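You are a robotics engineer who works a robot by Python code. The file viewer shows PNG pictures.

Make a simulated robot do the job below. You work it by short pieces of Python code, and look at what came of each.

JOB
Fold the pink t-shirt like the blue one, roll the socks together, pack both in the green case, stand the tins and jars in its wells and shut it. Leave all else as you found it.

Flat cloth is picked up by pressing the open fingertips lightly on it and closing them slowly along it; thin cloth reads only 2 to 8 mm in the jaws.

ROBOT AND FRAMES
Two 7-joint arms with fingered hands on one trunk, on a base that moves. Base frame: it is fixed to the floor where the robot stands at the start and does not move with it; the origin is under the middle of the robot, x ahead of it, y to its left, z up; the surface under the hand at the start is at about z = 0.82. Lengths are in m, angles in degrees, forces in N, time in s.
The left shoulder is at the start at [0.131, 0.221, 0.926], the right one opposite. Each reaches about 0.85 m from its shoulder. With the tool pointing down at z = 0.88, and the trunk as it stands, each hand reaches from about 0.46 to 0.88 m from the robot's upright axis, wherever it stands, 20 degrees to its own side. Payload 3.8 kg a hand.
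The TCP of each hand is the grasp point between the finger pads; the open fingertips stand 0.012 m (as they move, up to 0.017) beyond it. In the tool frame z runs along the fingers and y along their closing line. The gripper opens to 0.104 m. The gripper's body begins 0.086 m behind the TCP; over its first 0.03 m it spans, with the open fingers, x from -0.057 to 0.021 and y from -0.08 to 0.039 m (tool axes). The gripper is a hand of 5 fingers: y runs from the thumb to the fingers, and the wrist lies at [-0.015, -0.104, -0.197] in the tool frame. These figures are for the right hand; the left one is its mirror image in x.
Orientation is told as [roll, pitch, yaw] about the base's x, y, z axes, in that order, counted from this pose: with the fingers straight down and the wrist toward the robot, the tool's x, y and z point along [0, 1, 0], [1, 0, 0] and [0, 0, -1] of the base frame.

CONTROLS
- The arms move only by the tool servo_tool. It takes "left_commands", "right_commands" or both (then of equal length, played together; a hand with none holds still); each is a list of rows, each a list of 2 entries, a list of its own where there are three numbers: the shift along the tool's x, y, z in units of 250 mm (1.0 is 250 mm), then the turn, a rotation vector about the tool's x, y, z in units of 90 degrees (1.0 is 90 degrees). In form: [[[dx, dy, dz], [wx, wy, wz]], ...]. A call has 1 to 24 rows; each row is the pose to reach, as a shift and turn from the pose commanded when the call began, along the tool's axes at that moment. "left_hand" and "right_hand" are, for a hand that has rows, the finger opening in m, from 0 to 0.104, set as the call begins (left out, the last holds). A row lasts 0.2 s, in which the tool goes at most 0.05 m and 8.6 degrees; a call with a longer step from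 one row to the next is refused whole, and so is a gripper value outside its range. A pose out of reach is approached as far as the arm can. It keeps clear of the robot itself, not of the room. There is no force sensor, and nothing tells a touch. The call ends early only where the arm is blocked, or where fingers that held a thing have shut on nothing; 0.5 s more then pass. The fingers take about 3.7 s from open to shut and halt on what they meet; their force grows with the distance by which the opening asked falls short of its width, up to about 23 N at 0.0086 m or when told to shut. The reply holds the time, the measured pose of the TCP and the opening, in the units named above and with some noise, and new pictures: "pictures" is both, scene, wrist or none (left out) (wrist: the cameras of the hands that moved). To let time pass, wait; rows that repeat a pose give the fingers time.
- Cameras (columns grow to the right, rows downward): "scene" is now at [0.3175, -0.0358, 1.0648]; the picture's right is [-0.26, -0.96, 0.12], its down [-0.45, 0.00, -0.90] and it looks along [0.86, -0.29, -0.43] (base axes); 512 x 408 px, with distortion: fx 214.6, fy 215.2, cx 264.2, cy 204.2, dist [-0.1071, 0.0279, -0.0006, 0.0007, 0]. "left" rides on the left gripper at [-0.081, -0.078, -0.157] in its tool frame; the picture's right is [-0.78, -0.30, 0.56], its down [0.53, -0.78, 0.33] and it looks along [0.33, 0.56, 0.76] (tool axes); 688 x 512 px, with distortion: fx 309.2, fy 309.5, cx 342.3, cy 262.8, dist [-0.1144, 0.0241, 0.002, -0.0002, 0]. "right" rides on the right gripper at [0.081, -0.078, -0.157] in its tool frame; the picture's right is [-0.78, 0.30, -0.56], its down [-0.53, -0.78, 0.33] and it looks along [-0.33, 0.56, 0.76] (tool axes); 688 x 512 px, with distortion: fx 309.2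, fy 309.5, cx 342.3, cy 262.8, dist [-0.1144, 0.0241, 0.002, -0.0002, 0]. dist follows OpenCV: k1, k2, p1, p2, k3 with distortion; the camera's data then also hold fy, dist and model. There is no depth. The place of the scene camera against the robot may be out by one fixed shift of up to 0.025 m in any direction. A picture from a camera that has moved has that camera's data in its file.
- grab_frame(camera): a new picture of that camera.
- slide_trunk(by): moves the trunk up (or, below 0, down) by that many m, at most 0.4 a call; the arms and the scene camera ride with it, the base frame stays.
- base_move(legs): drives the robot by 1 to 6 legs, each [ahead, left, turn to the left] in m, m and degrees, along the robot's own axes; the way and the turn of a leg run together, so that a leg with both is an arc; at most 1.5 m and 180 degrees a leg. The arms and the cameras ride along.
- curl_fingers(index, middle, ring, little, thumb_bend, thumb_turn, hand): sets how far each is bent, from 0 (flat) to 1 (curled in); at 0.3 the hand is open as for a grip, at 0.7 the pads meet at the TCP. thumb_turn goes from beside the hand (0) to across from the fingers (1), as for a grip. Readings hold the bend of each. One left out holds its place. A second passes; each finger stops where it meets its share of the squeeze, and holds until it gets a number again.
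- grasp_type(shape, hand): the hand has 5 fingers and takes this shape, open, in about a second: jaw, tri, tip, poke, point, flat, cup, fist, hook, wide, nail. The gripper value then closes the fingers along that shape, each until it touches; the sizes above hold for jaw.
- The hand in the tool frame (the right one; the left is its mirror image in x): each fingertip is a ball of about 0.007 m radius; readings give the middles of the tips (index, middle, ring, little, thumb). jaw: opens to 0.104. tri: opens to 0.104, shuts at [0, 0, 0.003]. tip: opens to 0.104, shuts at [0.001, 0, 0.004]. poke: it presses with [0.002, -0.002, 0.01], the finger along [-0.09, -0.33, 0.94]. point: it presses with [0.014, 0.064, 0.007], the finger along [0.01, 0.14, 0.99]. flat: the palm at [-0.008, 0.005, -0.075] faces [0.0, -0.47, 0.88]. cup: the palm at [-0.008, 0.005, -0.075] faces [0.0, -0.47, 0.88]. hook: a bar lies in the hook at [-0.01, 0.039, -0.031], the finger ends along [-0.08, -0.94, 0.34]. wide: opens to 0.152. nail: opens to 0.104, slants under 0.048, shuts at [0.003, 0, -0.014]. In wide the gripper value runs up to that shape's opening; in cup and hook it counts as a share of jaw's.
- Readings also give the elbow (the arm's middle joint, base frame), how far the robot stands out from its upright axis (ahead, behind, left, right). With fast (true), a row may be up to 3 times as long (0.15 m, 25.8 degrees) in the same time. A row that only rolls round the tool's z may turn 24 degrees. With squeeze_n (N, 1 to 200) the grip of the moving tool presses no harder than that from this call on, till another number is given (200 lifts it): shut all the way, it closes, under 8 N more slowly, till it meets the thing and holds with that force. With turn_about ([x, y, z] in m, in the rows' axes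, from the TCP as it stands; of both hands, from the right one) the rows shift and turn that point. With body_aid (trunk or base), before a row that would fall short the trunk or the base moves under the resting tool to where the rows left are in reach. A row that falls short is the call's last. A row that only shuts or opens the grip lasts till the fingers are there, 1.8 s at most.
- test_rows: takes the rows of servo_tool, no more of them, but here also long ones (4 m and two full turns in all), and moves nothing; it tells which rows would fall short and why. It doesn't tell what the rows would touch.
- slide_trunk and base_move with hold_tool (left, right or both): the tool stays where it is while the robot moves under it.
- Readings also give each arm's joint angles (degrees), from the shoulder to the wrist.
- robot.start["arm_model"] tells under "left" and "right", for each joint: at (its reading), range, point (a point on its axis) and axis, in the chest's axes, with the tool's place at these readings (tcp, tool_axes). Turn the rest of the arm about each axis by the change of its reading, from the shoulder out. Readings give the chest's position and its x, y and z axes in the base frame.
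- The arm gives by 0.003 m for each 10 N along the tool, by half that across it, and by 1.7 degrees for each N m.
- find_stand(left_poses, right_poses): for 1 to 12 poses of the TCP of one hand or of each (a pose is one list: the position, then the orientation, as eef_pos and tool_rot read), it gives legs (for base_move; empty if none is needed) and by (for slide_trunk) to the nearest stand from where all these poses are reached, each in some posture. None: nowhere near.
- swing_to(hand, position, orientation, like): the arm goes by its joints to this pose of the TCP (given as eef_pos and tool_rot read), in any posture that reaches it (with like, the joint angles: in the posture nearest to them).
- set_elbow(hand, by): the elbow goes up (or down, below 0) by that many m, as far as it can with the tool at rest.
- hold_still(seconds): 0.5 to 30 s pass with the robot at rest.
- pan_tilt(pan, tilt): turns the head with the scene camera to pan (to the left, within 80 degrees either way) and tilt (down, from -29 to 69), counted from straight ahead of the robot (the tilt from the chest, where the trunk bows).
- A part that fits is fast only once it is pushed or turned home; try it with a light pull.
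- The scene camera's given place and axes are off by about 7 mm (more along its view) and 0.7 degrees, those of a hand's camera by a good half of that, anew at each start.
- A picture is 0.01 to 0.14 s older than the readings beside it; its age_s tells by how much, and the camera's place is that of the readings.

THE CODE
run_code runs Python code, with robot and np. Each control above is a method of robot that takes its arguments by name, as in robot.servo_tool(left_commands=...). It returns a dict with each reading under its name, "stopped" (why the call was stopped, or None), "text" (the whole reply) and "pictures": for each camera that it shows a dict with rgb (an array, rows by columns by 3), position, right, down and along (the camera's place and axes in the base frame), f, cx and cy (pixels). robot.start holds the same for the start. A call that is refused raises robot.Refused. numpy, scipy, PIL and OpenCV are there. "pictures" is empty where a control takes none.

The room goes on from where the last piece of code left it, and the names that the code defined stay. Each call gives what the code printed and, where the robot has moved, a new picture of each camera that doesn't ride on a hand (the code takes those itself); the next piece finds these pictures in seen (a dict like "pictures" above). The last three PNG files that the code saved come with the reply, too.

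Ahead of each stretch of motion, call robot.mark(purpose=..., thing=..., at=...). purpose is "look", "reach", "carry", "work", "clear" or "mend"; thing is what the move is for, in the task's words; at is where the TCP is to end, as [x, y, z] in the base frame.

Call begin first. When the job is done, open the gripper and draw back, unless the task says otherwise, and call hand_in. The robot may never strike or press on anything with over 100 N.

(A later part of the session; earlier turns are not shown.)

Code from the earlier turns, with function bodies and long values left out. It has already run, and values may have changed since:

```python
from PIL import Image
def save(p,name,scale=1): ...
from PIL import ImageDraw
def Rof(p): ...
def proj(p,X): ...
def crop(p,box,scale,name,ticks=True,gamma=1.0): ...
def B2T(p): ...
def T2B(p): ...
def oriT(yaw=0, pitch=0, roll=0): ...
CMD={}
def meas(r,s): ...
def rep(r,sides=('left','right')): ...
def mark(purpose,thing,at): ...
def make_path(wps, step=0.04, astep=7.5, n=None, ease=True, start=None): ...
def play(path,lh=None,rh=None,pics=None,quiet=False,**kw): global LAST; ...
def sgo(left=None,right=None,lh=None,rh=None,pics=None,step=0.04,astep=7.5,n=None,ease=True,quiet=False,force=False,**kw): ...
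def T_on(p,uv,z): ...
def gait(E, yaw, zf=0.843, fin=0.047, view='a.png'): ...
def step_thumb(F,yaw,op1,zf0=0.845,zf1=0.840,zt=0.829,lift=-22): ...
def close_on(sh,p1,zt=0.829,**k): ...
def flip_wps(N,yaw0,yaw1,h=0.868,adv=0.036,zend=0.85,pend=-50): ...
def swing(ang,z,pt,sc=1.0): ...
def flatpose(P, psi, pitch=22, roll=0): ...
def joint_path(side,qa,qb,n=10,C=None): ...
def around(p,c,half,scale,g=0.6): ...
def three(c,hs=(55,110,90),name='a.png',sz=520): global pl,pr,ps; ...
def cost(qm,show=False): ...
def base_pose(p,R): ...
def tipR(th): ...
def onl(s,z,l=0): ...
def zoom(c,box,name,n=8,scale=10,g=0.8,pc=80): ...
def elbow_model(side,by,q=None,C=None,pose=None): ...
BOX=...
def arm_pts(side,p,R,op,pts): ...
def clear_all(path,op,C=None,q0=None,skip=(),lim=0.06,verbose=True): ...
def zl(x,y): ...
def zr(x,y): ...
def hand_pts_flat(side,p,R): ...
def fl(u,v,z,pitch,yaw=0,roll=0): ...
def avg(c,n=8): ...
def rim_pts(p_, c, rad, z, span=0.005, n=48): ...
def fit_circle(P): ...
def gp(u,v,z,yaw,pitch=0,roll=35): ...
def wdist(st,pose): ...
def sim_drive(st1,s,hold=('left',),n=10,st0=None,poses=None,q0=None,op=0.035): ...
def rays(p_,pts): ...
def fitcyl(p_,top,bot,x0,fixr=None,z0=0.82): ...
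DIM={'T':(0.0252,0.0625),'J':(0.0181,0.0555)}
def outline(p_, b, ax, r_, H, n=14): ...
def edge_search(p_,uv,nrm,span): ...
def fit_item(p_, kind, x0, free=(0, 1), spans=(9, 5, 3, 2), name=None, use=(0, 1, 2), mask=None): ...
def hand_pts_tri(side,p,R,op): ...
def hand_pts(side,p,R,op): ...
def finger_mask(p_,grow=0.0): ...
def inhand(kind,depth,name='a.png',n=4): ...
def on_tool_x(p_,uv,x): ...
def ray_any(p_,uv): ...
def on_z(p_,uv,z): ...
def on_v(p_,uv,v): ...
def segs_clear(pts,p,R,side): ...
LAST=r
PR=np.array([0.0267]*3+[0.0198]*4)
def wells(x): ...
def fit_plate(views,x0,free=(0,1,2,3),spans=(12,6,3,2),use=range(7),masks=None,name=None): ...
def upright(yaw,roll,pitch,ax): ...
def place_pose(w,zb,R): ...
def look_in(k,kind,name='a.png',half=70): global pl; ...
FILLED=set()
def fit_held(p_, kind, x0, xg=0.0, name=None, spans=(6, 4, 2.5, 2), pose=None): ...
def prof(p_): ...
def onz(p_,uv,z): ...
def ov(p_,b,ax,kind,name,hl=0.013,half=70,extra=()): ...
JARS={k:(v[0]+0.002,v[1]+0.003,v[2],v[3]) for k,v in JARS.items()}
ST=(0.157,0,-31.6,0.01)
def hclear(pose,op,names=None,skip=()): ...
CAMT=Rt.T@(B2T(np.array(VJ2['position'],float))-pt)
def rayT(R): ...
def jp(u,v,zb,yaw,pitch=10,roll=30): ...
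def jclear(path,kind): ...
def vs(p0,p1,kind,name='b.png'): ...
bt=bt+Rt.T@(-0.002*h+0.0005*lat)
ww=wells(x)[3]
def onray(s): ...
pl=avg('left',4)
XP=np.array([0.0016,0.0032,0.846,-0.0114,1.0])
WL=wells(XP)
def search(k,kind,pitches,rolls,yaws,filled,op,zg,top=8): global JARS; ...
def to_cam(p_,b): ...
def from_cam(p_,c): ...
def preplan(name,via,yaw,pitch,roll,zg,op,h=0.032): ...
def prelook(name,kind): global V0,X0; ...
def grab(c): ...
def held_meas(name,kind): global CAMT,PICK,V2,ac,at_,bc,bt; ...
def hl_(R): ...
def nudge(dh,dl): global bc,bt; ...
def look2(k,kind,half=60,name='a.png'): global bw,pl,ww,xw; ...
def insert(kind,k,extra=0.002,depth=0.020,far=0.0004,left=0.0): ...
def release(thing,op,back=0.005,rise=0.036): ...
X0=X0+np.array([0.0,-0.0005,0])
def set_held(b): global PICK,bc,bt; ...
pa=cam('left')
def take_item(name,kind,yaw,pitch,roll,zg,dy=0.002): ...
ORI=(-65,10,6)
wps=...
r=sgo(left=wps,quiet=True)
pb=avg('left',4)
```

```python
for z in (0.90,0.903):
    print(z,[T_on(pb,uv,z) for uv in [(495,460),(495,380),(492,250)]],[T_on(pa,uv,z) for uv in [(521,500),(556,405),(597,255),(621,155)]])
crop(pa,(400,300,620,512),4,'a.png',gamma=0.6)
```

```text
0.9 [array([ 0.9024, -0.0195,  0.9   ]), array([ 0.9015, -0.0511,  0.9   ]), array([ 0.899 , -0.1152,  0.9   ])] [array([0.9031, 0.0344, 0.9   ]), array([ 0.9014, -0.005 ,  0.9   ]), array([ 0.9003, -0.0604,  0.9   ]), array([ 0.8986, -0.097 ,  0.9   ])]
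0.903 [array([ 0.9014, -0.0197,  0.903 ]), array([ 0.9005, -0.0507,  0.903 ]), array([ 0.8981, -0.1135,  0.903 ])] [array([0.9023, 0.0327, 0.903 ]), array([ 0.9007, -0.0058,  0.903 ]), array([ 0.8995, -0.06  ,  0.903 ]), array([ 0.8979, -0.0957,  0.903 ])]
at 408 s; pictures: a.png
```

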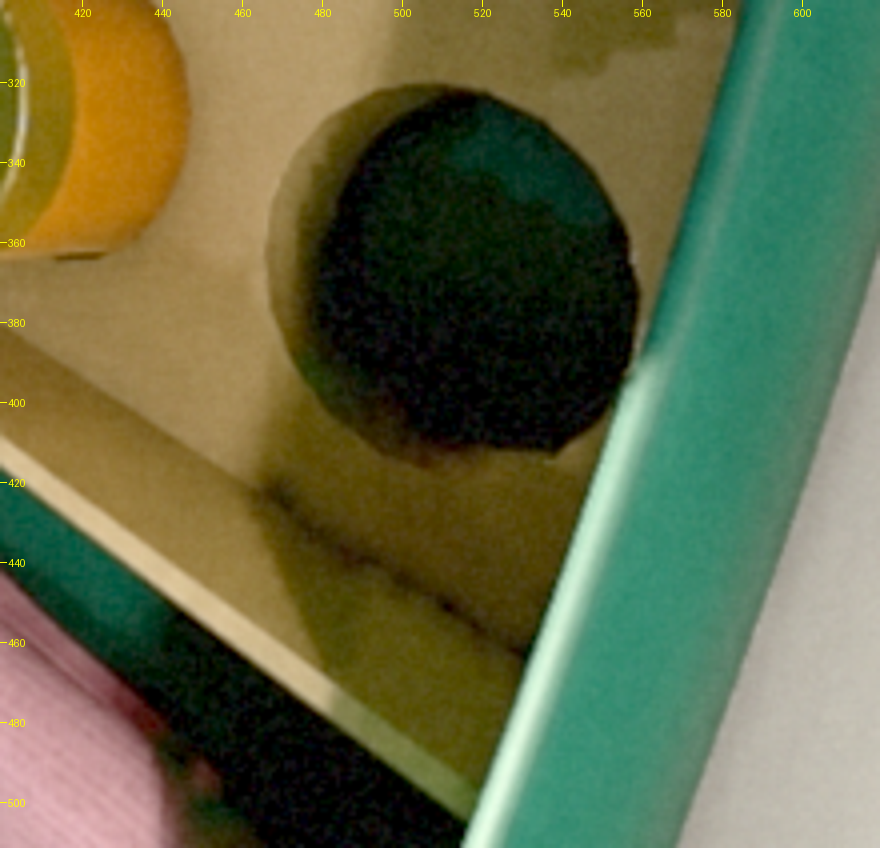

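```python
pb=avg('left',16)
im=Image.fromarray(np.clip(255*(pb['rgb']/110.)**0.6,0,255).astype(np.uint8)).crop((400,305,520,512)).resize((600,1035),Image.BICUBIC)
im2=Image.fromarray(np.clip(255*(pa['rgb']/110.)**0.6,0,255).astype(np.uint8)).crop((455,305,575,440)).resize((600,675),Image.BICUBIC)
o=Image.new('RGB',(1200,1035)); o.paste(im,(0,0)); o.paste(im2,(600,0)); dr=ImageDraw.Draw(o)
A=np.linspace(0,2*np.pi,30,endpoint=False); N=np.stack([np.cos(A),np.sin(A),0*A],1)
for z,col in ((0.846,(0,255,255)),(0.824,(255,0,0))):
    for q_ in proj(pa,T2B(np.r_[WL[2],z]+PR[2]*N)): a_,b_=(q_[0]-455+.5)*5+600,(q_[1]-305+.5)*5; dr.ellipse([a_-1.4,b_-1.4,a_+1.4,b_+1.4],fill=col)
o.save('a.png')
print([T_on(pa,uv,0.846) for uv in [(410,389),(465,421),(512,451)]],[T_on(pa,uv,0.875) for uv in [(410,415),(465,458),(512,493)]])
```

```text
[array([1.0059, 0.0445, 0.846 ]), array([0.9595, 0.0434, 0.846 ]), array([0.9286, 0.0442, 0.846 ])] [array([0.9796, 0.0456, 0.875 ]), array([0.9398, 0.0478, 0.875 ]), array([0.9139, 0.0487, 0.875 ])]
at 408 s; pictures: a.png
```

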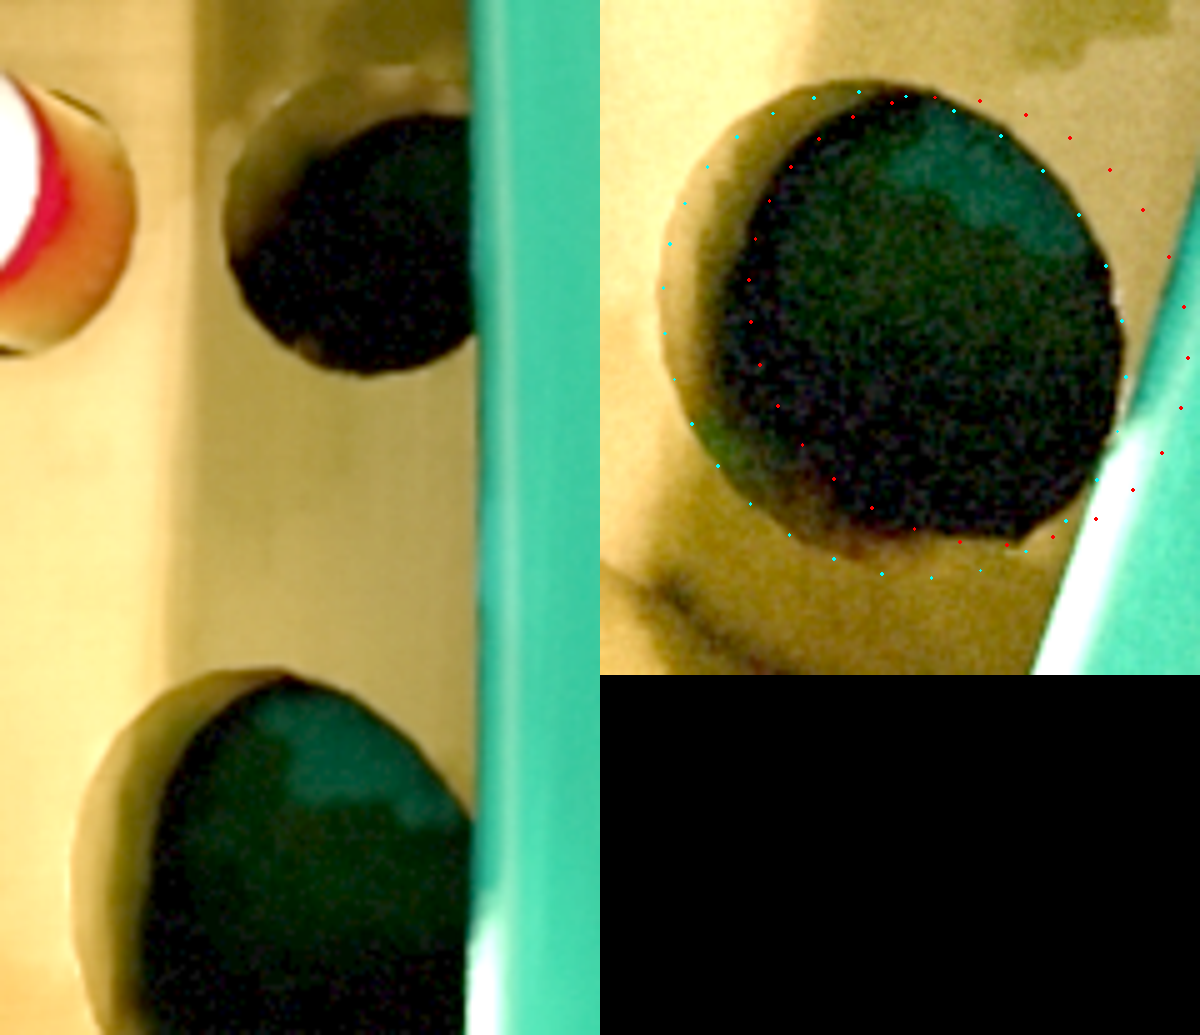

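```python
BOX['div']=((0.901,0.043,0.82),(1.134,0.049,0.881)); BOX['front']=((0.893,-0.137,0.82),(0.9015,0.24,0.903))
for o_ in [(-65,0,-10),(-60,0,-12),(-65,2,-12),(-70,2,-8)]:
    P=gp(WL[2][0]+0.001,WL[2][1]-0.001,0.875,*o_); c=P[0]+P[1]@CAMT
    print(o_,round(float(wdist(ST,P)),3),hclear(P,0.052,skip=('TEA1',))[2],'cam',c.round(3),'see u>',round(0.9015+(0.903-0.846)*(0.9015-c[0])/(c[2]+0.025-0.903),3))
for yaw in (-65,-80):
    wps,G=preplan('TEA1',[gp(0.96,-0.05,0.945,-65,8,4),gp(0.82,0.06,0.955,(yaw-65)/2,3,-5),gp(0.715,0.13,0.935,yaw,1,-11)],yaw,1,-11,0.871,0.072)
```

```text
(-65, 0, -10) 0.58 {'div': 0.001} cam [0.862 0.049 1.047] see u> 0.915
(-60, 0, -12) 0.575 {'div': 0.002} cam [0.864 0.044 1.049] see u> 0.914
(-65, 2, -12) 0.582 {'div': -0.0} cam [0.865 0.057 1.046] see u> 0.914
(-70, 2, -8) 0.581 {'div': -0.0} cam [0.859 0.059 1.043] see u> 0.916
left 12 rows err 0.000 mg 23 [122. 115. -74. 118. 124. -82. -22.] elb [0.44 0.41 0.93]
{'l:right': (0.025, 0, 'finger'), 'l:TEA1': (0.011, 11, 'thumb'), 'l:JAM1': (0.017, 11, 'thumb')}
wdist [0.562, 0.474, 0.407, 0.381, 0.369]
left 12 rows err 0.000 mg 17 [119. 109. -73. 111. 130. -89. -36.] elb [0.46 0.4  0.94]
{'l:right': (0.025, 0, 'finger'), 'l:TEA1': (0.011, 11, 'thumb'), 'l:JAM1': (0.021, 11, 'thumb')}
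wdist [0.562, 0.488, 0.432, 0.406, 0.395]
at 408 s; pictures: none, as the robot has not moved
```

```python
wps,G=preplan('TEA1',[gp(0.96,-0.05,0.945,-65,8,4),gp(0.82,0.06,0.955,-65,3,-5),gp(0.715,0.13,0.935,-65,1,-11)],-65,1,-11,0.871,0.072)
mark('reach','tea tin',G[0])
r=sgo(left=wps,lh=0.072,quiet=True); rep(r,('left',)); prelook('TEA1','T'); print(fit_item(V0,'T',X0,free=(0,1,2),mask=finger_mask(V0,2),spans=(3,2)))
```

```text
left 12 rows err 0.000 mg 23 [122. 115. -74. 118. 124. -82. -22.] elb [0.44 0.41 0.93]
{'l:right': (0.025, 0, 'finger'), 'l:TEA1': (0.011, 11, 'thumb'), 'l:JAM1': (0.017, 11, 'thumb')}
wdist [0.562, 0.474, 0.407, 0.381, 0.369]
t 411.2 stopped None stand [  0.157  -0.    -31.6  ] trunk [-0.052, 0.405]
  left p [0.6982 0.1408 0.9062] ypr [-65.2   1.  -11.2] dev [ 0.8  1.  -0.2] gap 0.0722 q [126.0, 111.0, -70.6, 114.3, 124.9, -88.3, -18.8] elb [0.45 0.41 0.93]
(array([0.699 , 0.1385, 0.82  , 0.    , 0.    ]), 0.49, 54, 60)
(array([0.6979, 0.139 , 0.8232, 0.    , 0.    ]), 0.17, 54, 60)
at 411 s; pictures: scene, b.png, a.png
```

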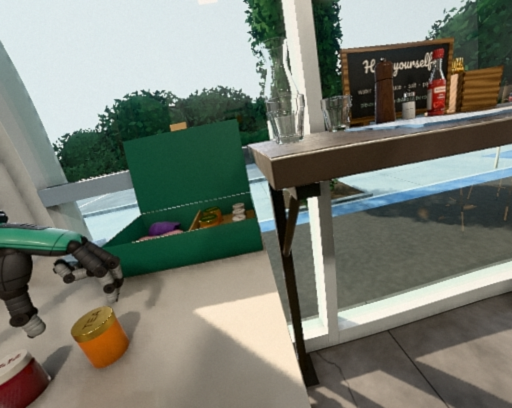

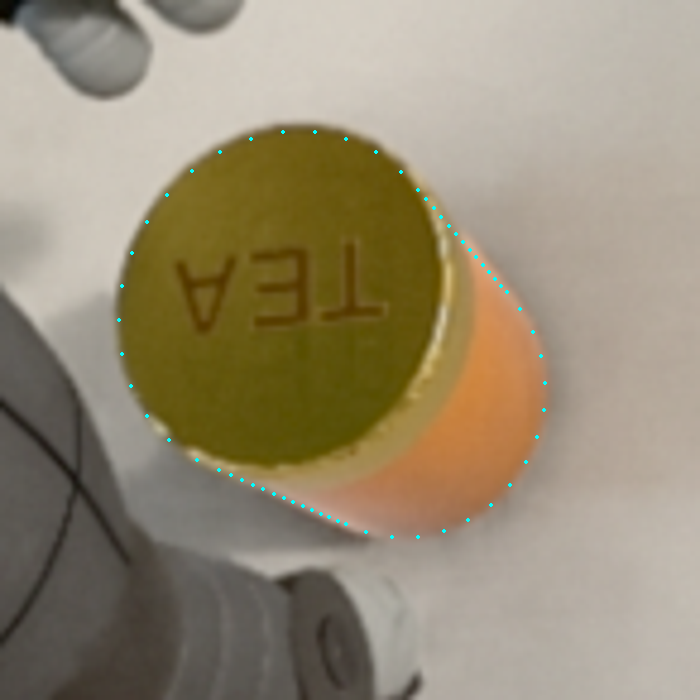

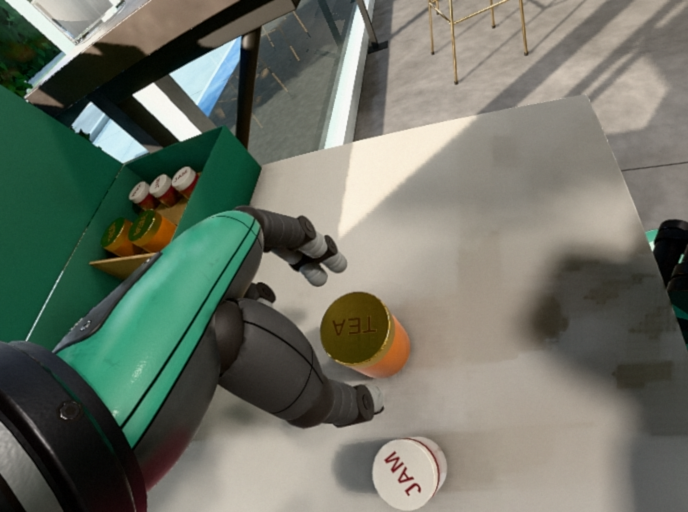

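```python
xj=fit_item(V0,'J',(0.661,0.223,0.82),spans=(14,7,4,2),name='c.png'); print(xj)
X0=np.array([0.6985,0.1388,0.82])
take_item('TEA1','T',-65,1,-11,0.871,dy=0.0035)
```

```text
(array([0.6636, 0.2225, 0.82  , 0.    , 0.    ]), 0.25, 53, 60)
t 414.1 stopped None stand [  0.157  -0.    -31.6  ] trunk [-0.052, 0.405]
  left p [0.7005 0.1366 0.8739] ypr [-65.3   1.  -11.1] dev [-0.1  0.7 -0.6] gap 0.0437 q [124.0, 113.5, -74.7, 117.0, 123.9, -83.1, -21.8] elb [0.44 0.41 0.93]
(array([0.6968, 0.1395, 0.82  , 0.    , 0.    ]), 0.36, 36, 40) 
 (array([ 0.6961,  0.1403,  0.82  ,  0.0268, -0.0217]), 0.23, 37, 40) [ 1.5 -1.2] 
 (array([0.6958, 0.1407, 0.8228, 0.    , 0.    ]), 0.22, 35, 40)
bt [ 0.0083 -0.0051  0.0532] camt [-0.083  -0.0767 -0.1572] [[-0.0089, 0.0283, 0.004], [0.0093, 0.0283, 0.0042], [0.0249, -0.0075, -0.0606], [0.0353, -0.0068, -0.0657], [0.0007, -0.0317, 0.0025]]
at 414 s; pictures: scene, c.png, b.png
```

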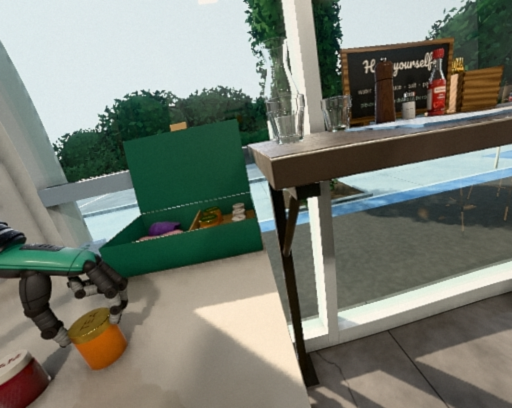

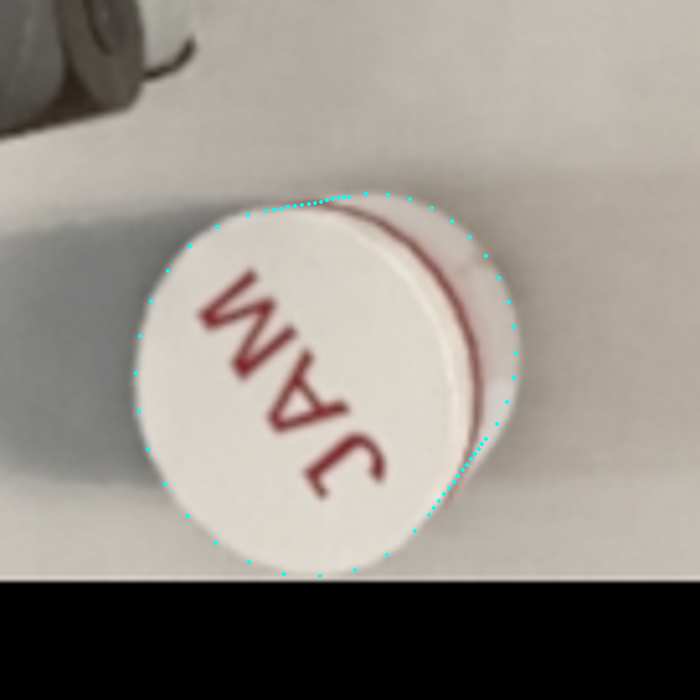

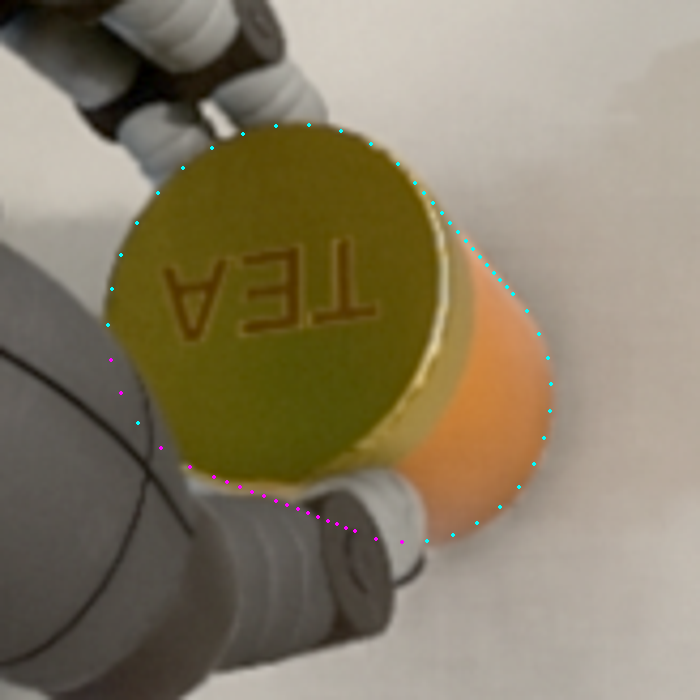

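```python
JARS['JAM1']=(0.6636,0.2225,0.0188,0.877)
set_held((0.6958,0.1407,0.8224))
ORI=(-65,1,-11); d,h,lat=hl_(oriT(*ORI)); print(d)
A=np.r_[WL[2],XP[2]]+0.0015*h-d*(0.008/-d[2]); print(A)
wps=[jp(PICK[0]+0.003,PICK[1]-0.003,0.855,*ORI),jp(0.79,0.085,0.905,*ORI),jp(0.88,0.03,0.925,*ORI),jp(0.935,0.008,0.918,*ORI),jp(0.9395,0.005,0.885,*ORI),jp(*A,*ORI)]
path=make_path({'left':wps}); o,_=clear_all(path,0.045,skip=('table',),lim=0.03); jclear(path,'T'); print([round(float(wdist(ST,w_)),3) for w_ in wps])
print([(p+R@bt).round(3) for p,R in path['left']])
```

```text
bt [ 0.0074 -0.0065  0.0509]
[ 0.3188 -0.1952 -0.9275]
[0.9407 0.0037 0.854 ]
left 11 rows err 0.000 mg 19 [122.  53. -68.  46. 105. -89. -33.] elb [0.65 0.21 0.97]
{'l:front': (0.023, 10, 'thumb'), 'l:W1': (0.023, 10, 'finger'), 'l:div': (0.02, 10, 'thumb')}
item {'front': (0.012, 8), 'W1': (0.022, 10), 'div': (0.014, 9)}
[0.384, 0.472, 0.556, 0.604, 0.597, 0.589]
[array([0.697, 0.139, 0.844]), array([0.714, 0.128, 0.875]), array([0.745, 0.111, 0.89 ]), array([0.777, 0.093, 0.901]), array([0.809, 0.073, 0.911]), array([0.84 , 0.053, 0.92 ]), array([0.873, 0.034, 0.925]), array([0.908, 0.018, 0.924]), array([0.937, 0.007, 0.91 ]), array([0.94 , 0.004, 0.871]), array([0.941, 0.004, 0.854])]
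at 414 s; pictures: none, as the robot has not moved
```

```python
mark('carry','tea tin',jp(*WL[2],0.826,*ORI)[0])
r=sgo(left=wps,quiet=True,step=0.035); rep(r,('left',)); look2(2,'T',half=72); save(pl,'b.png')
```

```text
t 417.0 stopped None stand [  0.157  -0.    -31.6  ] trunk [-0.052, 0.405]
  left p [ 0.9461 -0.0001  0.9047] ypr [-64.9   1.  -11. ] dev [ 0.8  0.3 -0.8] gap 0.0433 q [121.4, 53.0, -67.8, 46.1, 105.0, -89.0, -33.1] elb [0.65 0.21 0.97]
plate [  2.9   4.5 846. ] deg -0.65 scale 1.0000 med 0.13 24 24
bottom - well (mm) [-2.1  0.   7. ] on ray at plate: far 1.0 left -1.1 dev [ 0.8  0.3 -0.8]
at 417 s; pictures: scene, a.png, b.png
```

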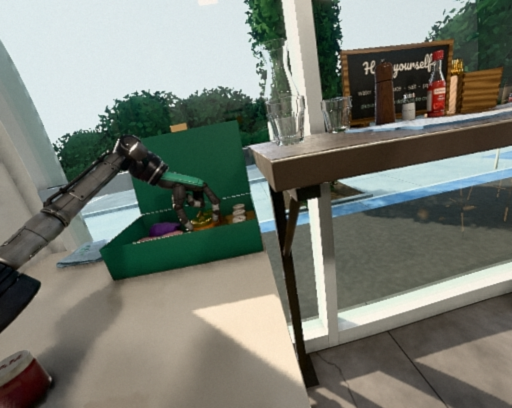

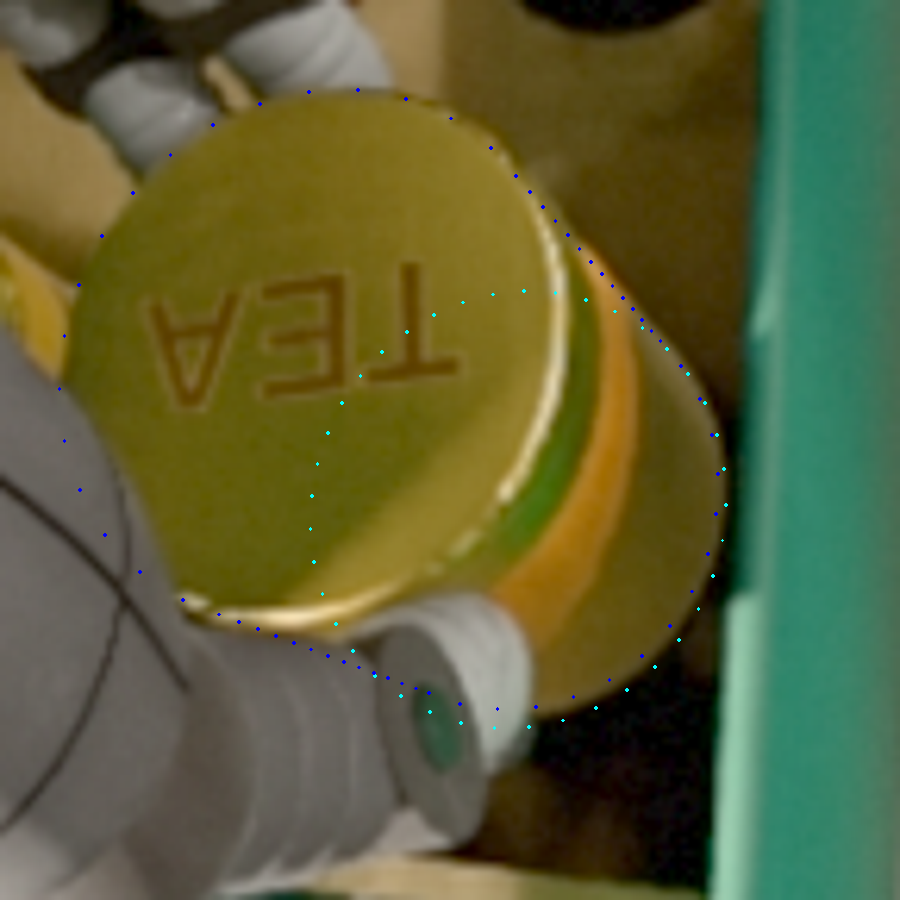

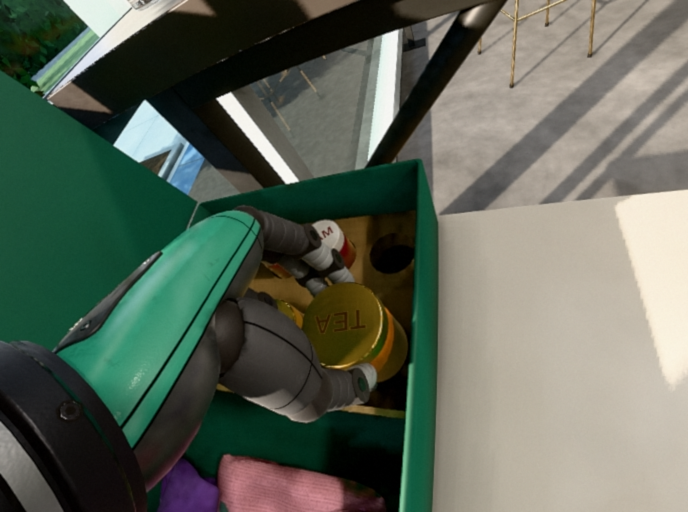

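```python
pq=avg('left',20)
x0,y0,x1,y1=350,215,425,415; kk=5
im=Image.fromarray(np.clip(255*(pq['rgb']/70.)**0.7,0,255).astype(np.uint8)).crop((x0,y0,x1,y1)).resize(((x1-x0)*kk,(y1-y0)*kk),Image.BICUBIC)
o=Image.new('RGB',(2*im.width,im.height)); o.paste(im,(0,0)); dr=ImageDraw.Draw(im)
A_=np.linspace(0,2*np.pi,30,endpoint=False); N=np.stack([np.cos(A_),np.sin(A_),0*A_],1)
for k in (2,6):
    for q_ in proj(pl,T2B(np.r_[wells(xw)[k],0.846]+PR[k]*N)): a_,b_=(q_[0]-x0+.5)*kk,(q_[1]-y0+.5)*kk; dr.ellipse([a_-1.4,b_-1.4,a_+1.4,b_+1.4],fill=(0,255,255))
o.paste(im,(im.width,0)); o.save('a.png')
```

```text
at 417 s; pictures: a.png
```

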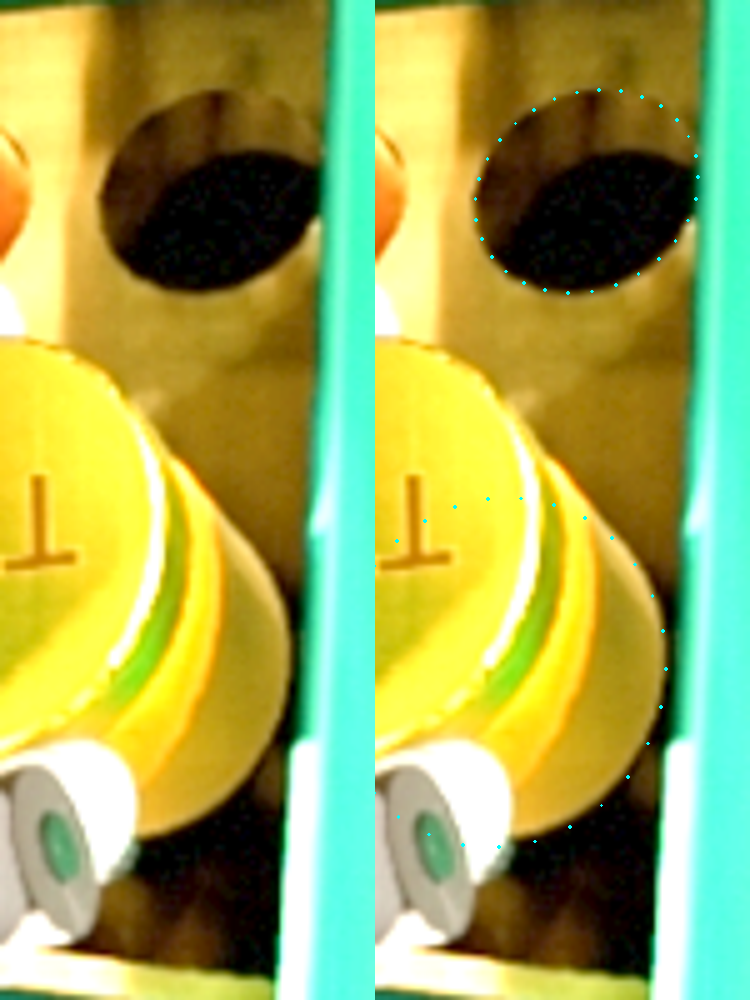

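```python
ok=insert('T',2,extra=0.002,far=0.0008,left=0.0,depth=0.019); look2(2,'T',half=72); print(LAST['left_fingertips'])
```

```text
t 418.6 stopped None stand [  0.157  -0.    -31.6  ] trunk [-0.052, 0.405]
  left p [0.9489 0.0002 0.8916] ypr [-64.9   1.  -11. ] dev [-0.   1.1 -0.2] gap 0.0433 q [121.5, 53.7, -71.5, 46.4, 107.8, -86.8, -34.1] elb [0.65 0.21 0.97]
left 2 rows err 0.000 mg 29 [120.  55. -71.  48. 108. -85. -34.] elb [0.65 0.21 0.97]
{'l:div': (0.006, 1, 'thumb'), 'l:W1': (0.014, 1, 'finger')}
t 419.5 stopped None stand [  0.157  -0.    -31.6  ] trunk [-0.052, 0.405]
  left p [ 0.949  -0.0006  0.8792] ypr [-65.   1. -11.] dev [0.1 0.3 0.1] gap 0.0433 q [119.7, 54.7, -71.1, 48.0, 108.1, -85.4, -34.1] elb [0.65 0.21 0.97]
plate [  2.4   4.3 846. ] deg -0.65 scale 1.0000 med 0.1 23 23
bottom - well (mm) [  1.4  -0.3 -18.4] on ray at plate: far -6.1 left 0.4 dev [0.1 0.3 0.1]
[[-0.0089, 0.0283, 0.004], [0.0093, 0.0283, 0.0042], [0.0246, -0.0043, -0.0652], [0.0367, -0.0065, -0.0693], [0.0007, -0.0317, 0.0025]]
at 419 s; pictures: scene, a.png
```

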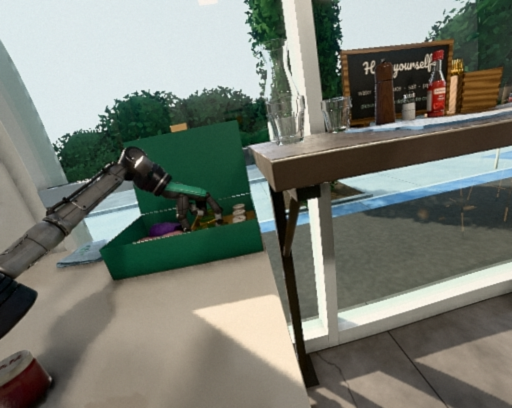

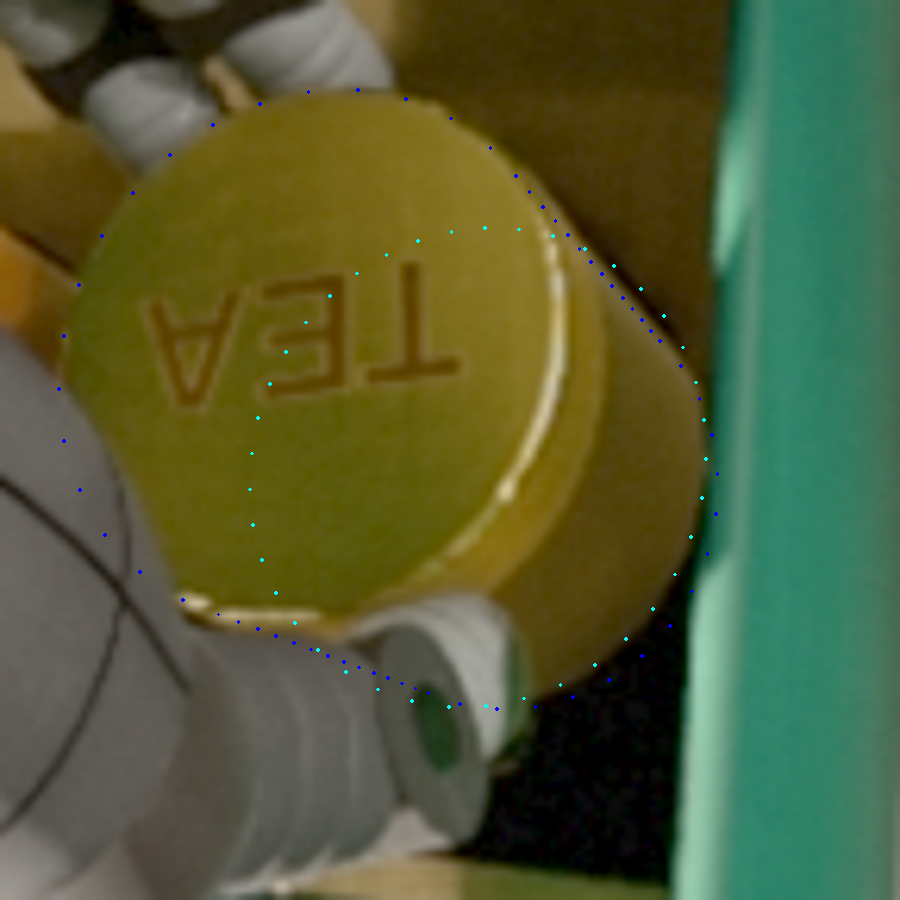

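```python
FILLED.add(2); JARS['W2']=(*ww,0.0255,0.887)
release('tea tin',0.055,back=0.001,rise=0.04)
pb=avg('left',4); save(pb,'a.png')
for o_ in [(-80,10,-8),(-75,8,-10),(-80,8,-6),(-70,8,-12)]:
    P=gp(WL[6][0]+0.003,WL[6][1]-0.001,0.870,*o_); c=P[0]+P[1]@CAMT
    print(o_,round(float(wdist(ST,P)),3),round(float(wdist(ST,(P[0]+[0,0,0.09],P[1]))),3),hclear(P,0.04)[2],'cam',c.round(3),'see u>',round(0.8995+(0.903-0.846)*(0.8995-c[0])/(c[2]+0.025-0.903),3))
for yaw in (-60,-75):
    wps,G=preplan('JAM1',[gp(0.92,0.02,0.945,-66,3,-10),gp(0.78,0.14,0.945,(yaw-65)/2,6,-9),gp(0.68,0.21,0.925,yaw,8,-9)],yaw,8,-9,0.865,0.055)
```

```text
t 422.0 stopped None stand [  0.157  -0.    -31.6  ] trunk [-0.052, 0.405]
  left p [0.9488 0.0001 0.9187] ypr [-64.9   1.  -11. ] dev [ 0.3  0.2 -0.4] gap 0.0551 q [124.6, 50.9, -70.1, 41.9, 105.7, -90.2, -34.2] elb [0.65 0.2  0.99]
(-80, 10, -8) 0.586 0.609 {'W2': 0.011, 'right': 0.007} cam [0.857 0.013 1.025] see u> 0.916
(-75, 8, -10) 0.583 0.606 {'right': 0.007} cam [0.856 0.003 1.03 ] see u> 0.916
(-80, 8, -6) 0.583 0.606 {'right': 0.006} cam [0.852 0.007 1.026] see u> 0.918
(-70, 8, -12) 0.577 0.6 {'W5': 0.011, 'right': 0.008} cam [ 0.855 -0.002  1.032] see u> 0.916
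left 12 rows err 0.000 mg 13 [128. 133. -76. 119. 128. -85. -35.] elb [0.35 0.41 0.9 ]
{'l:front': (0.028, 0, 'thumb'), 'l:JAM1': (0.009, 11, 'thumb')}
wdist [0.574, 0.454, 0.391, 0.376, 0.366]
left 12 rows err 0.000 mg 18 [125. 127. -77. 112. 134. -92. -47.] elb [0.38 0.42 0.92]
{'l:front': (0.028, 0, 'thumb'), 'l:JAM1': (0.009, 11, 'thumb')}
wdist [0.574, 0.469, 0.418, 0.403, 0.393]
at 422 s; pictures: scene, a.png
```

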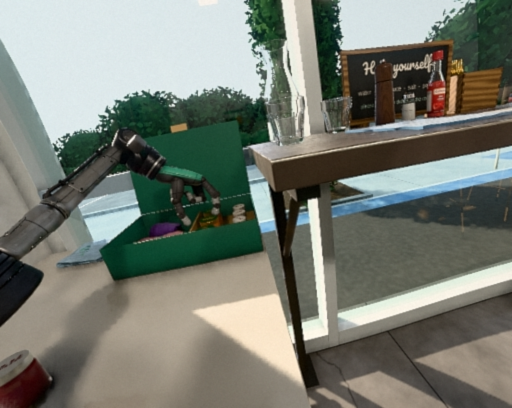

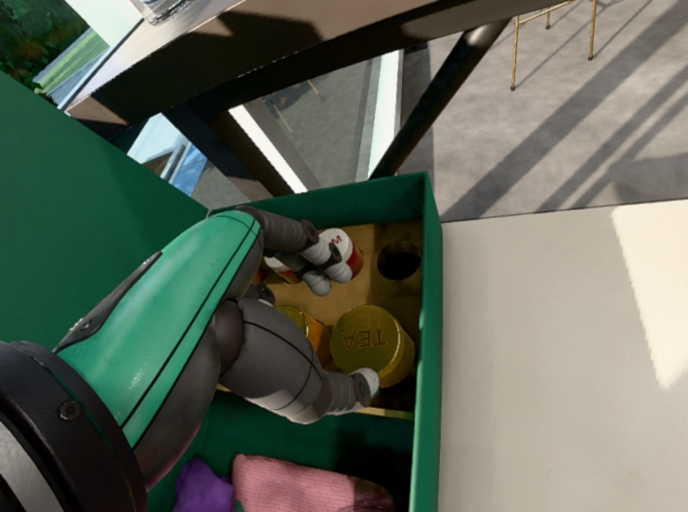

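```python
wps,G=preplan('JAM1',[gp(0.92,0.02,0.945,-66,3,-11),gp(0.78,0.14,0.94,-69,6,-11),gp(0.68,0.21,0.922,-72,8,-11)],-72,8,-11,0.865,0.055)
mark('reach','jam jar',G[0])
r=sgo(left=wps,quiet=True); rep(r,('left',)); prelook('JAM1','J'); print(fit_item(V0,'J',X0,free=(0,1,2),mask=finger_mask(V0,2),spans=(3,2)))
```

```text
left 12 rows err 0.000 mg 19 [124. 127. -77. 112. 135. -91. -45.] elb [0.37 0.42 0.92]
{'l:front': (0.028, 0, 'thumb'), 'l:JAM1': (0.009, 11, 'thumb')}
wdist [0.577, 0.47, 0.417, 0.403, 0.394]
t 424.7 stopped None stand [  0.157  -0.    -31.6  ] trunk [-0.052, 0.405]
  left p [0.6636 0.223  0.9006] ypr [-71.9   8.  -10.8] dev [-0.5 -0.1  0.2] gap 0.0551 q [124.8, 124.7, -71.0, 109.9, 135.8, -94.4, -40.1] elb [0.39 0.42 0.92]
(array([0.6631, 0.2225, 0.82  , 0.    , 0.    ]), 0.24, 45, 49)
(array([0.6631, 0.2224, 0.8199, 0.    , 0.    ]), 0.25, 46, 49)
at 425 s; pictures: scene, b.png, a.png
```

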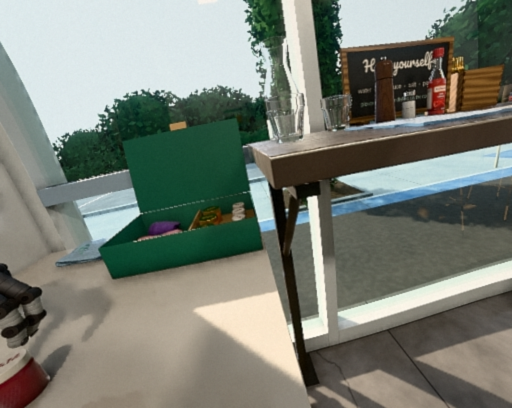

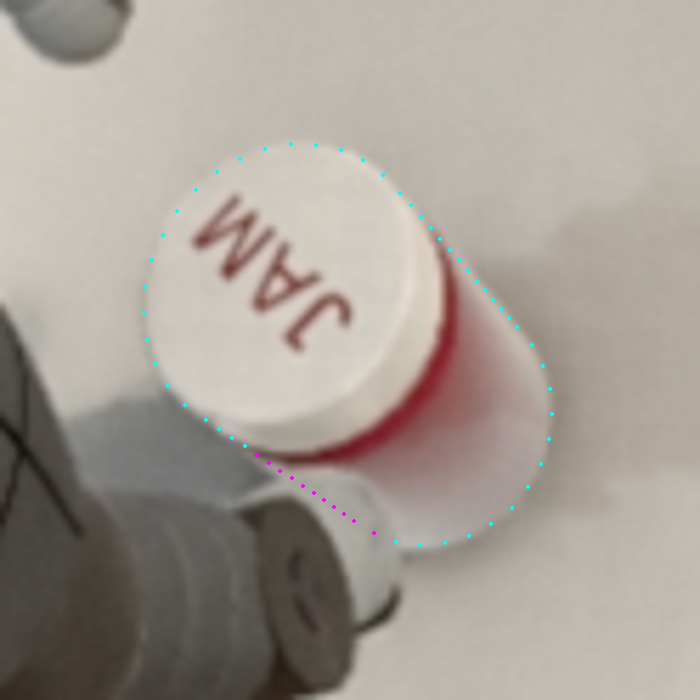

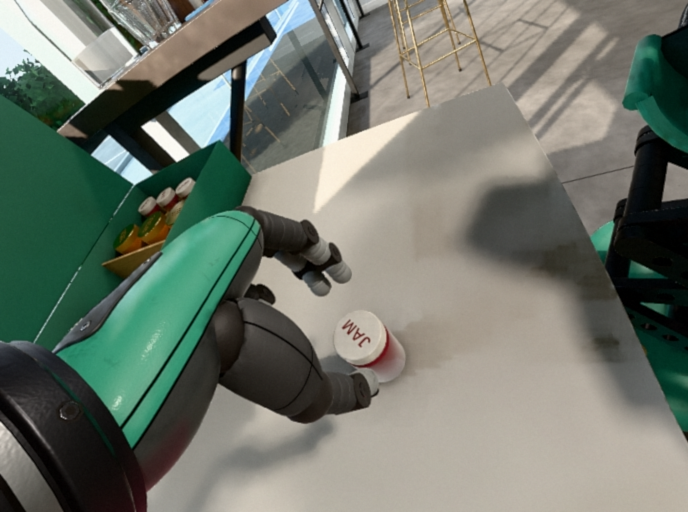

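```python
take_item('JAM1','J',-72,8,-11,0.865,dy=0.003)
```

```text
t 427.4 stopped None stand [  0.157  -0.    -31.6  ] trunk [-0.052, 0.405]
  left p [0.6647 0.2209 0.8687] ypr [-72.    7.9 -10.8] dev [ 0.2  0.6 -0.1] gap 0.0281 q [126.5, 127.0, -77.5, 112.4, 133.4, -91.3, -43.2] elb [0.38 0.42 0.91]
(array([0.6625, 0.2248, 0.82  , 0.    , 0.    ]), 0.31, 40, 45) 
 (array([ 0.6623,  0.225 ,  0.82  ,  0.0127, -0.0107]), 0.25, 38, 45) [ 0.7 -0.6] 
 (array([0.6621, 0.2252, 0.8211, 0.    , 0.    ]), 0.25, 38, 44)
bt [ 0.008  -0.0111  0.047 ] camt [-0.0831 -0.0765 -0.157 ] [[-0.0083, 0.0191, 0.0039], [0.008, 0.0191, 0.004], [0.0254, -0.007, -0.06], [0.0364, -0.0071, -0.0665], [-0.0003, -0.0236, 0.003]]
at 427 s; pictures: scene, b.png
```

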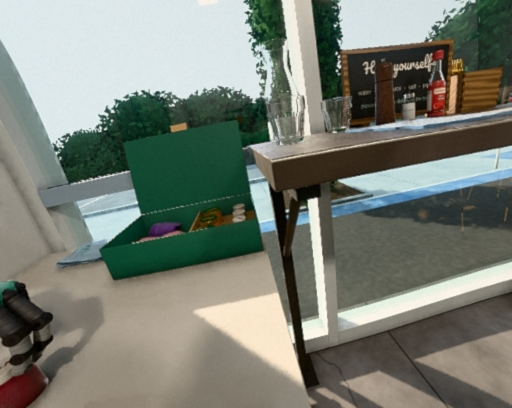

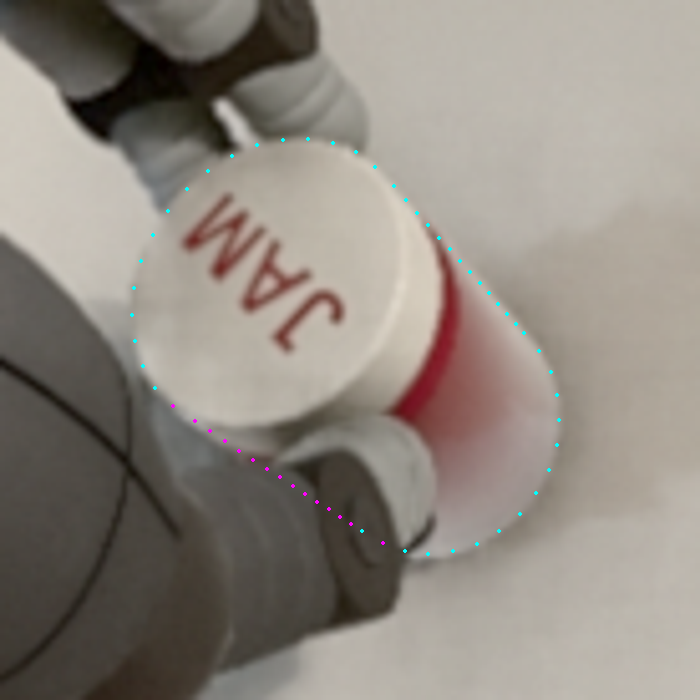

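```python
set_held((0.6623,0.225,0.8206))
XP=np.array([0.0024,0.0042,0.846,-0.0114,1.0]); WL=wells(XP)
ORI=(-72,8,-11); d,h,lat=hl_(oriT(*ORI)); print(d)
wps=[jp(PICK[0]+0.004,PICK[1]-0.004,0.85,*ORI),jp(0.77,0.11,0.9,*ORI),jp(0.875,-0.02,0.924,*ORI),jp(0.926,-0.068,0.918,*ORI),jp(*WL[6],0.89,*ORI),jp(*WL[6],0.871,*ORI)]
path=make_path({'left':wps},step=0.036); o,_=clear_all(path,0.03,skip=('table',),lim=0.03); jclear(path,'J'); print([round(float(wdist(ST,w_)),3) for w_ in wps])
print([(p+R@bt).round(3) for p,R in path['left']])
```

```text
bt [ 0.0078 -0.0112  0.0464]
[ 0.3332 -0.3214 -0.8864]
left 15 rows err 0.000 mg 21 [122.  47. -69.  46. 112. -83. -35.] elb [0.66 0.18 0.98]
{'l:front': (0.02, 14, 'thumb'), 'l:right': (0.02, 14, 'finger')}
item {'front': (0.012, 13), 'W5': (0.015, 14)}
[0.402, 0.459, 0.549, 0.597, 0.595, 0.589]
[array([0.664, 0.223, 0.84 ]), array([0.679, 0.209, 0.866]), array([0.701, 0.186, 0.878]), array([0.724, 0.162, 0.887]), array([0.746, 0.137, 0.893]), array([0.769, 0.111, 0.9  ]), array([0.791, 0.085, 0.907]), array([0.811, 0.058, 0.913]), array([0.832, 0.031, 0.919]), array([0.853, 0.005, 0.923]), array([ 0.876, -0.021,  0.924]), array([ 0.902, -0.045,  0.923]), array([ 0.926, -0.068,  0.918]), array([ 0.932, -0.078,  0.887]), array([ 0.932, -0.078,  0.871])]
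at 427 s; pictures: none, as the robot has not moved
```

```python
mark('carry','jam jar',jp(*WL[6],0.826,*ORI)[0])
r=sgo(left=wps,quiet=True,step=0.036); rep(r,('left',))
pq=avg('left',16); save(pq,'b.png')
def bright(pq,box,wl,name='a.png',kk=8,gain=90.):
    x0,y0,x1,y1=box
    im=Image.fromarray(np.clip(255*(pq['rgb']/gain)**0.6,0,255).astype(np.uint8)).crop(box).resize(((x1-x0)*kk,(y1-y0)*kk),Image.BICUBIC); dr=ImageDraw.Draw(im)
    A_=np.linspace(0,2*np.pi,30,endpoint=False); N=np.stack([np.cos(A_),np.sin(A_),0*A_],1)
    for Q,col in [(np.r_[wl[k],0.846]+PR[k]*N,(0,255,255)) for k in (2,5,6)]+[(outline(pq,from_cam(pq,bc),B2T(Rof(pq).T@ac),*DIM['J'])[0],(0,0,255))]:
        for q_ in proj(pq,T2B(Q)): a_,b_=(q_[0]-x0+.5)*kk,(q_[1]-y0+.5)*kk; dr.ellipse([a_-1.4,b_-1.4,a_+1.4,b_+1.4],fill=col)
    im.save(name)
bright(pq,(315,300,445,430),WL)
```

```text
t 430.9 stopped None stand [  0.157  -0.    -31.6  ] trunk [-0.052, 0.405]
  left p [ 0.9344 -0.0821  0.9182] ypr [-72.    7.9 -10.9] dev [-0.1 -0.3 -0.9] gap 0.0278 q [121.8, 47.2, -69.8, 46.2, 112.1, -83.2, -35.4] elb [0.66 0.18 0.98]
at 431 s; pictures: scene, b.png, a.png
```

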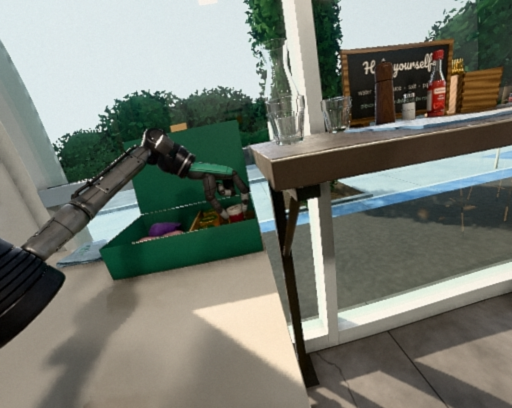

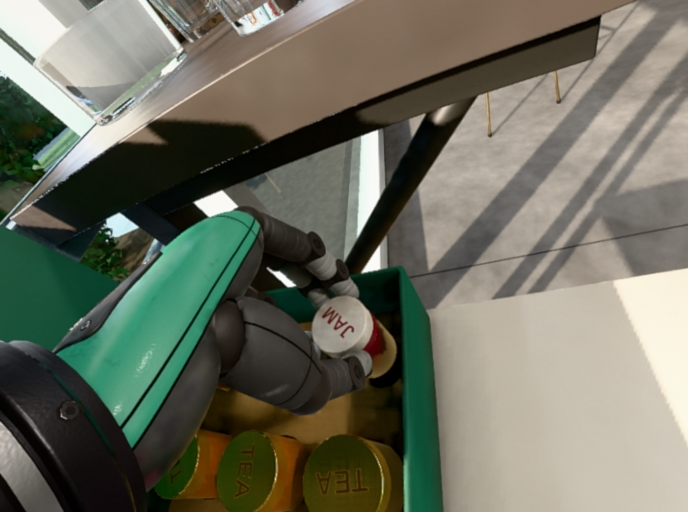

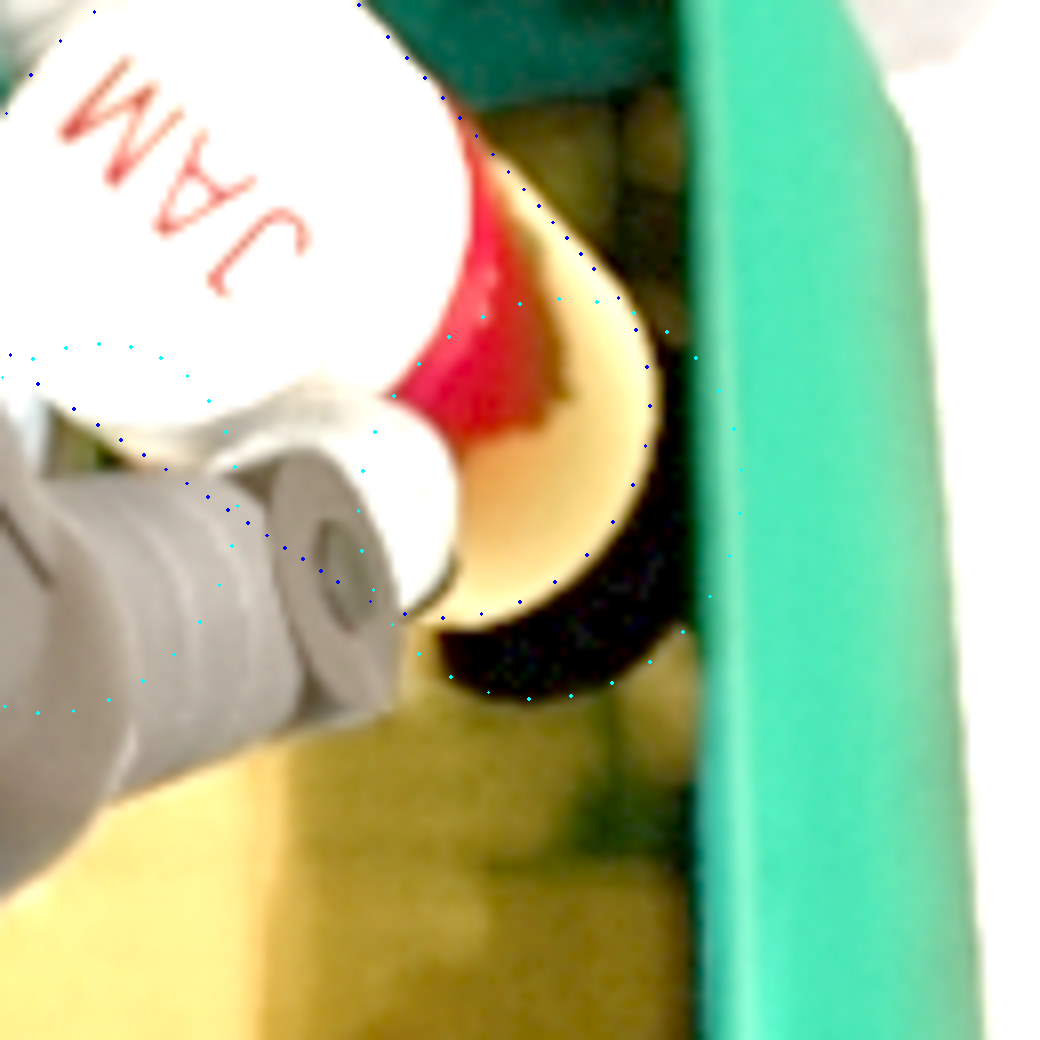

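```python
ww=WL[6]+np.array([0.0002,0.0]); xw=XP.copy(); bw=from_cam(pq,bc); print(((bw-np.r_[ww,0.846])*1000).round(1))
pt,Rt=meas(LAST,'left'); p,R=CMD['left']; d,h,lat=hl_(Rt); C0=np.r_[ww,xw[2]]+0.0006*h; base=(pt+p)/2-bw; up=np.array([0,0,1.])
pth={'left':[(base+C0-0.004*d+0.008*up,R),(base+C0-0.004*d,R),(base+C0+0.001*d,R),(base+C0+0.001*d-0.005*up,R)]}
r=play(pth,quiet=True); rep(r,('left',)); dv=meas(r,'left')[0]-CMD['left'][0]
if not r['stopped'] and dv[2]<0.0013:
    r=play({'left':[(base+C0+0.0003*h-z_*up,R) for z_ in (0.015,0.020)]},quiet=True); rep(r,('left',))
pq=avg('left',10); save(pq,'b.png'); bright(pq,(315,280,445,410),WL,gain=140.); print(LAST['left_fingertips'],from_cam(pq,bc))
```

```text
[-0.2 -0.1 24.1]
t 432.0 stopped None stand [  0.157  -0.    -31.6  ] trunk [-0.052, 0.405]
  left p [ 0.9359 -0.0821  0.8883] ypr [-72.1   8.  -10.9] dev [ 0.4  0.6 -0.4] gap 0.027 q [117.7, 49.3, -68.9, 49.7, 112.3, -80.3, -36.1] elb [0.66 0.19 0.96]
t 432.7 stopped None stand [  0.157  -0.    -31.6  ] trunk [-0.052, 0.405]
  left p [ 0.9353 -0.082   0.8743] ypr [-72.1   8.  -10.9] dev [-0.   0.6 -0.3] gap 0.027 q [115.7, 50.3, -68.6, 51.5, 112.4, -78.9, -36.2] elb [0.66 0.19 0.96]
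[[-0.0083, 0.0191, 0.0039], [0.0092, 0.0201, 0.0039], [0.0252, -0.0037, -0.0663], [0.0369, -0.006, -0.0705], [0.0012, -0.0253, 0.003]] [ 0.933  -0.0779  0.8264]
at 433 s; pictures: scene, b.png, a.png
```

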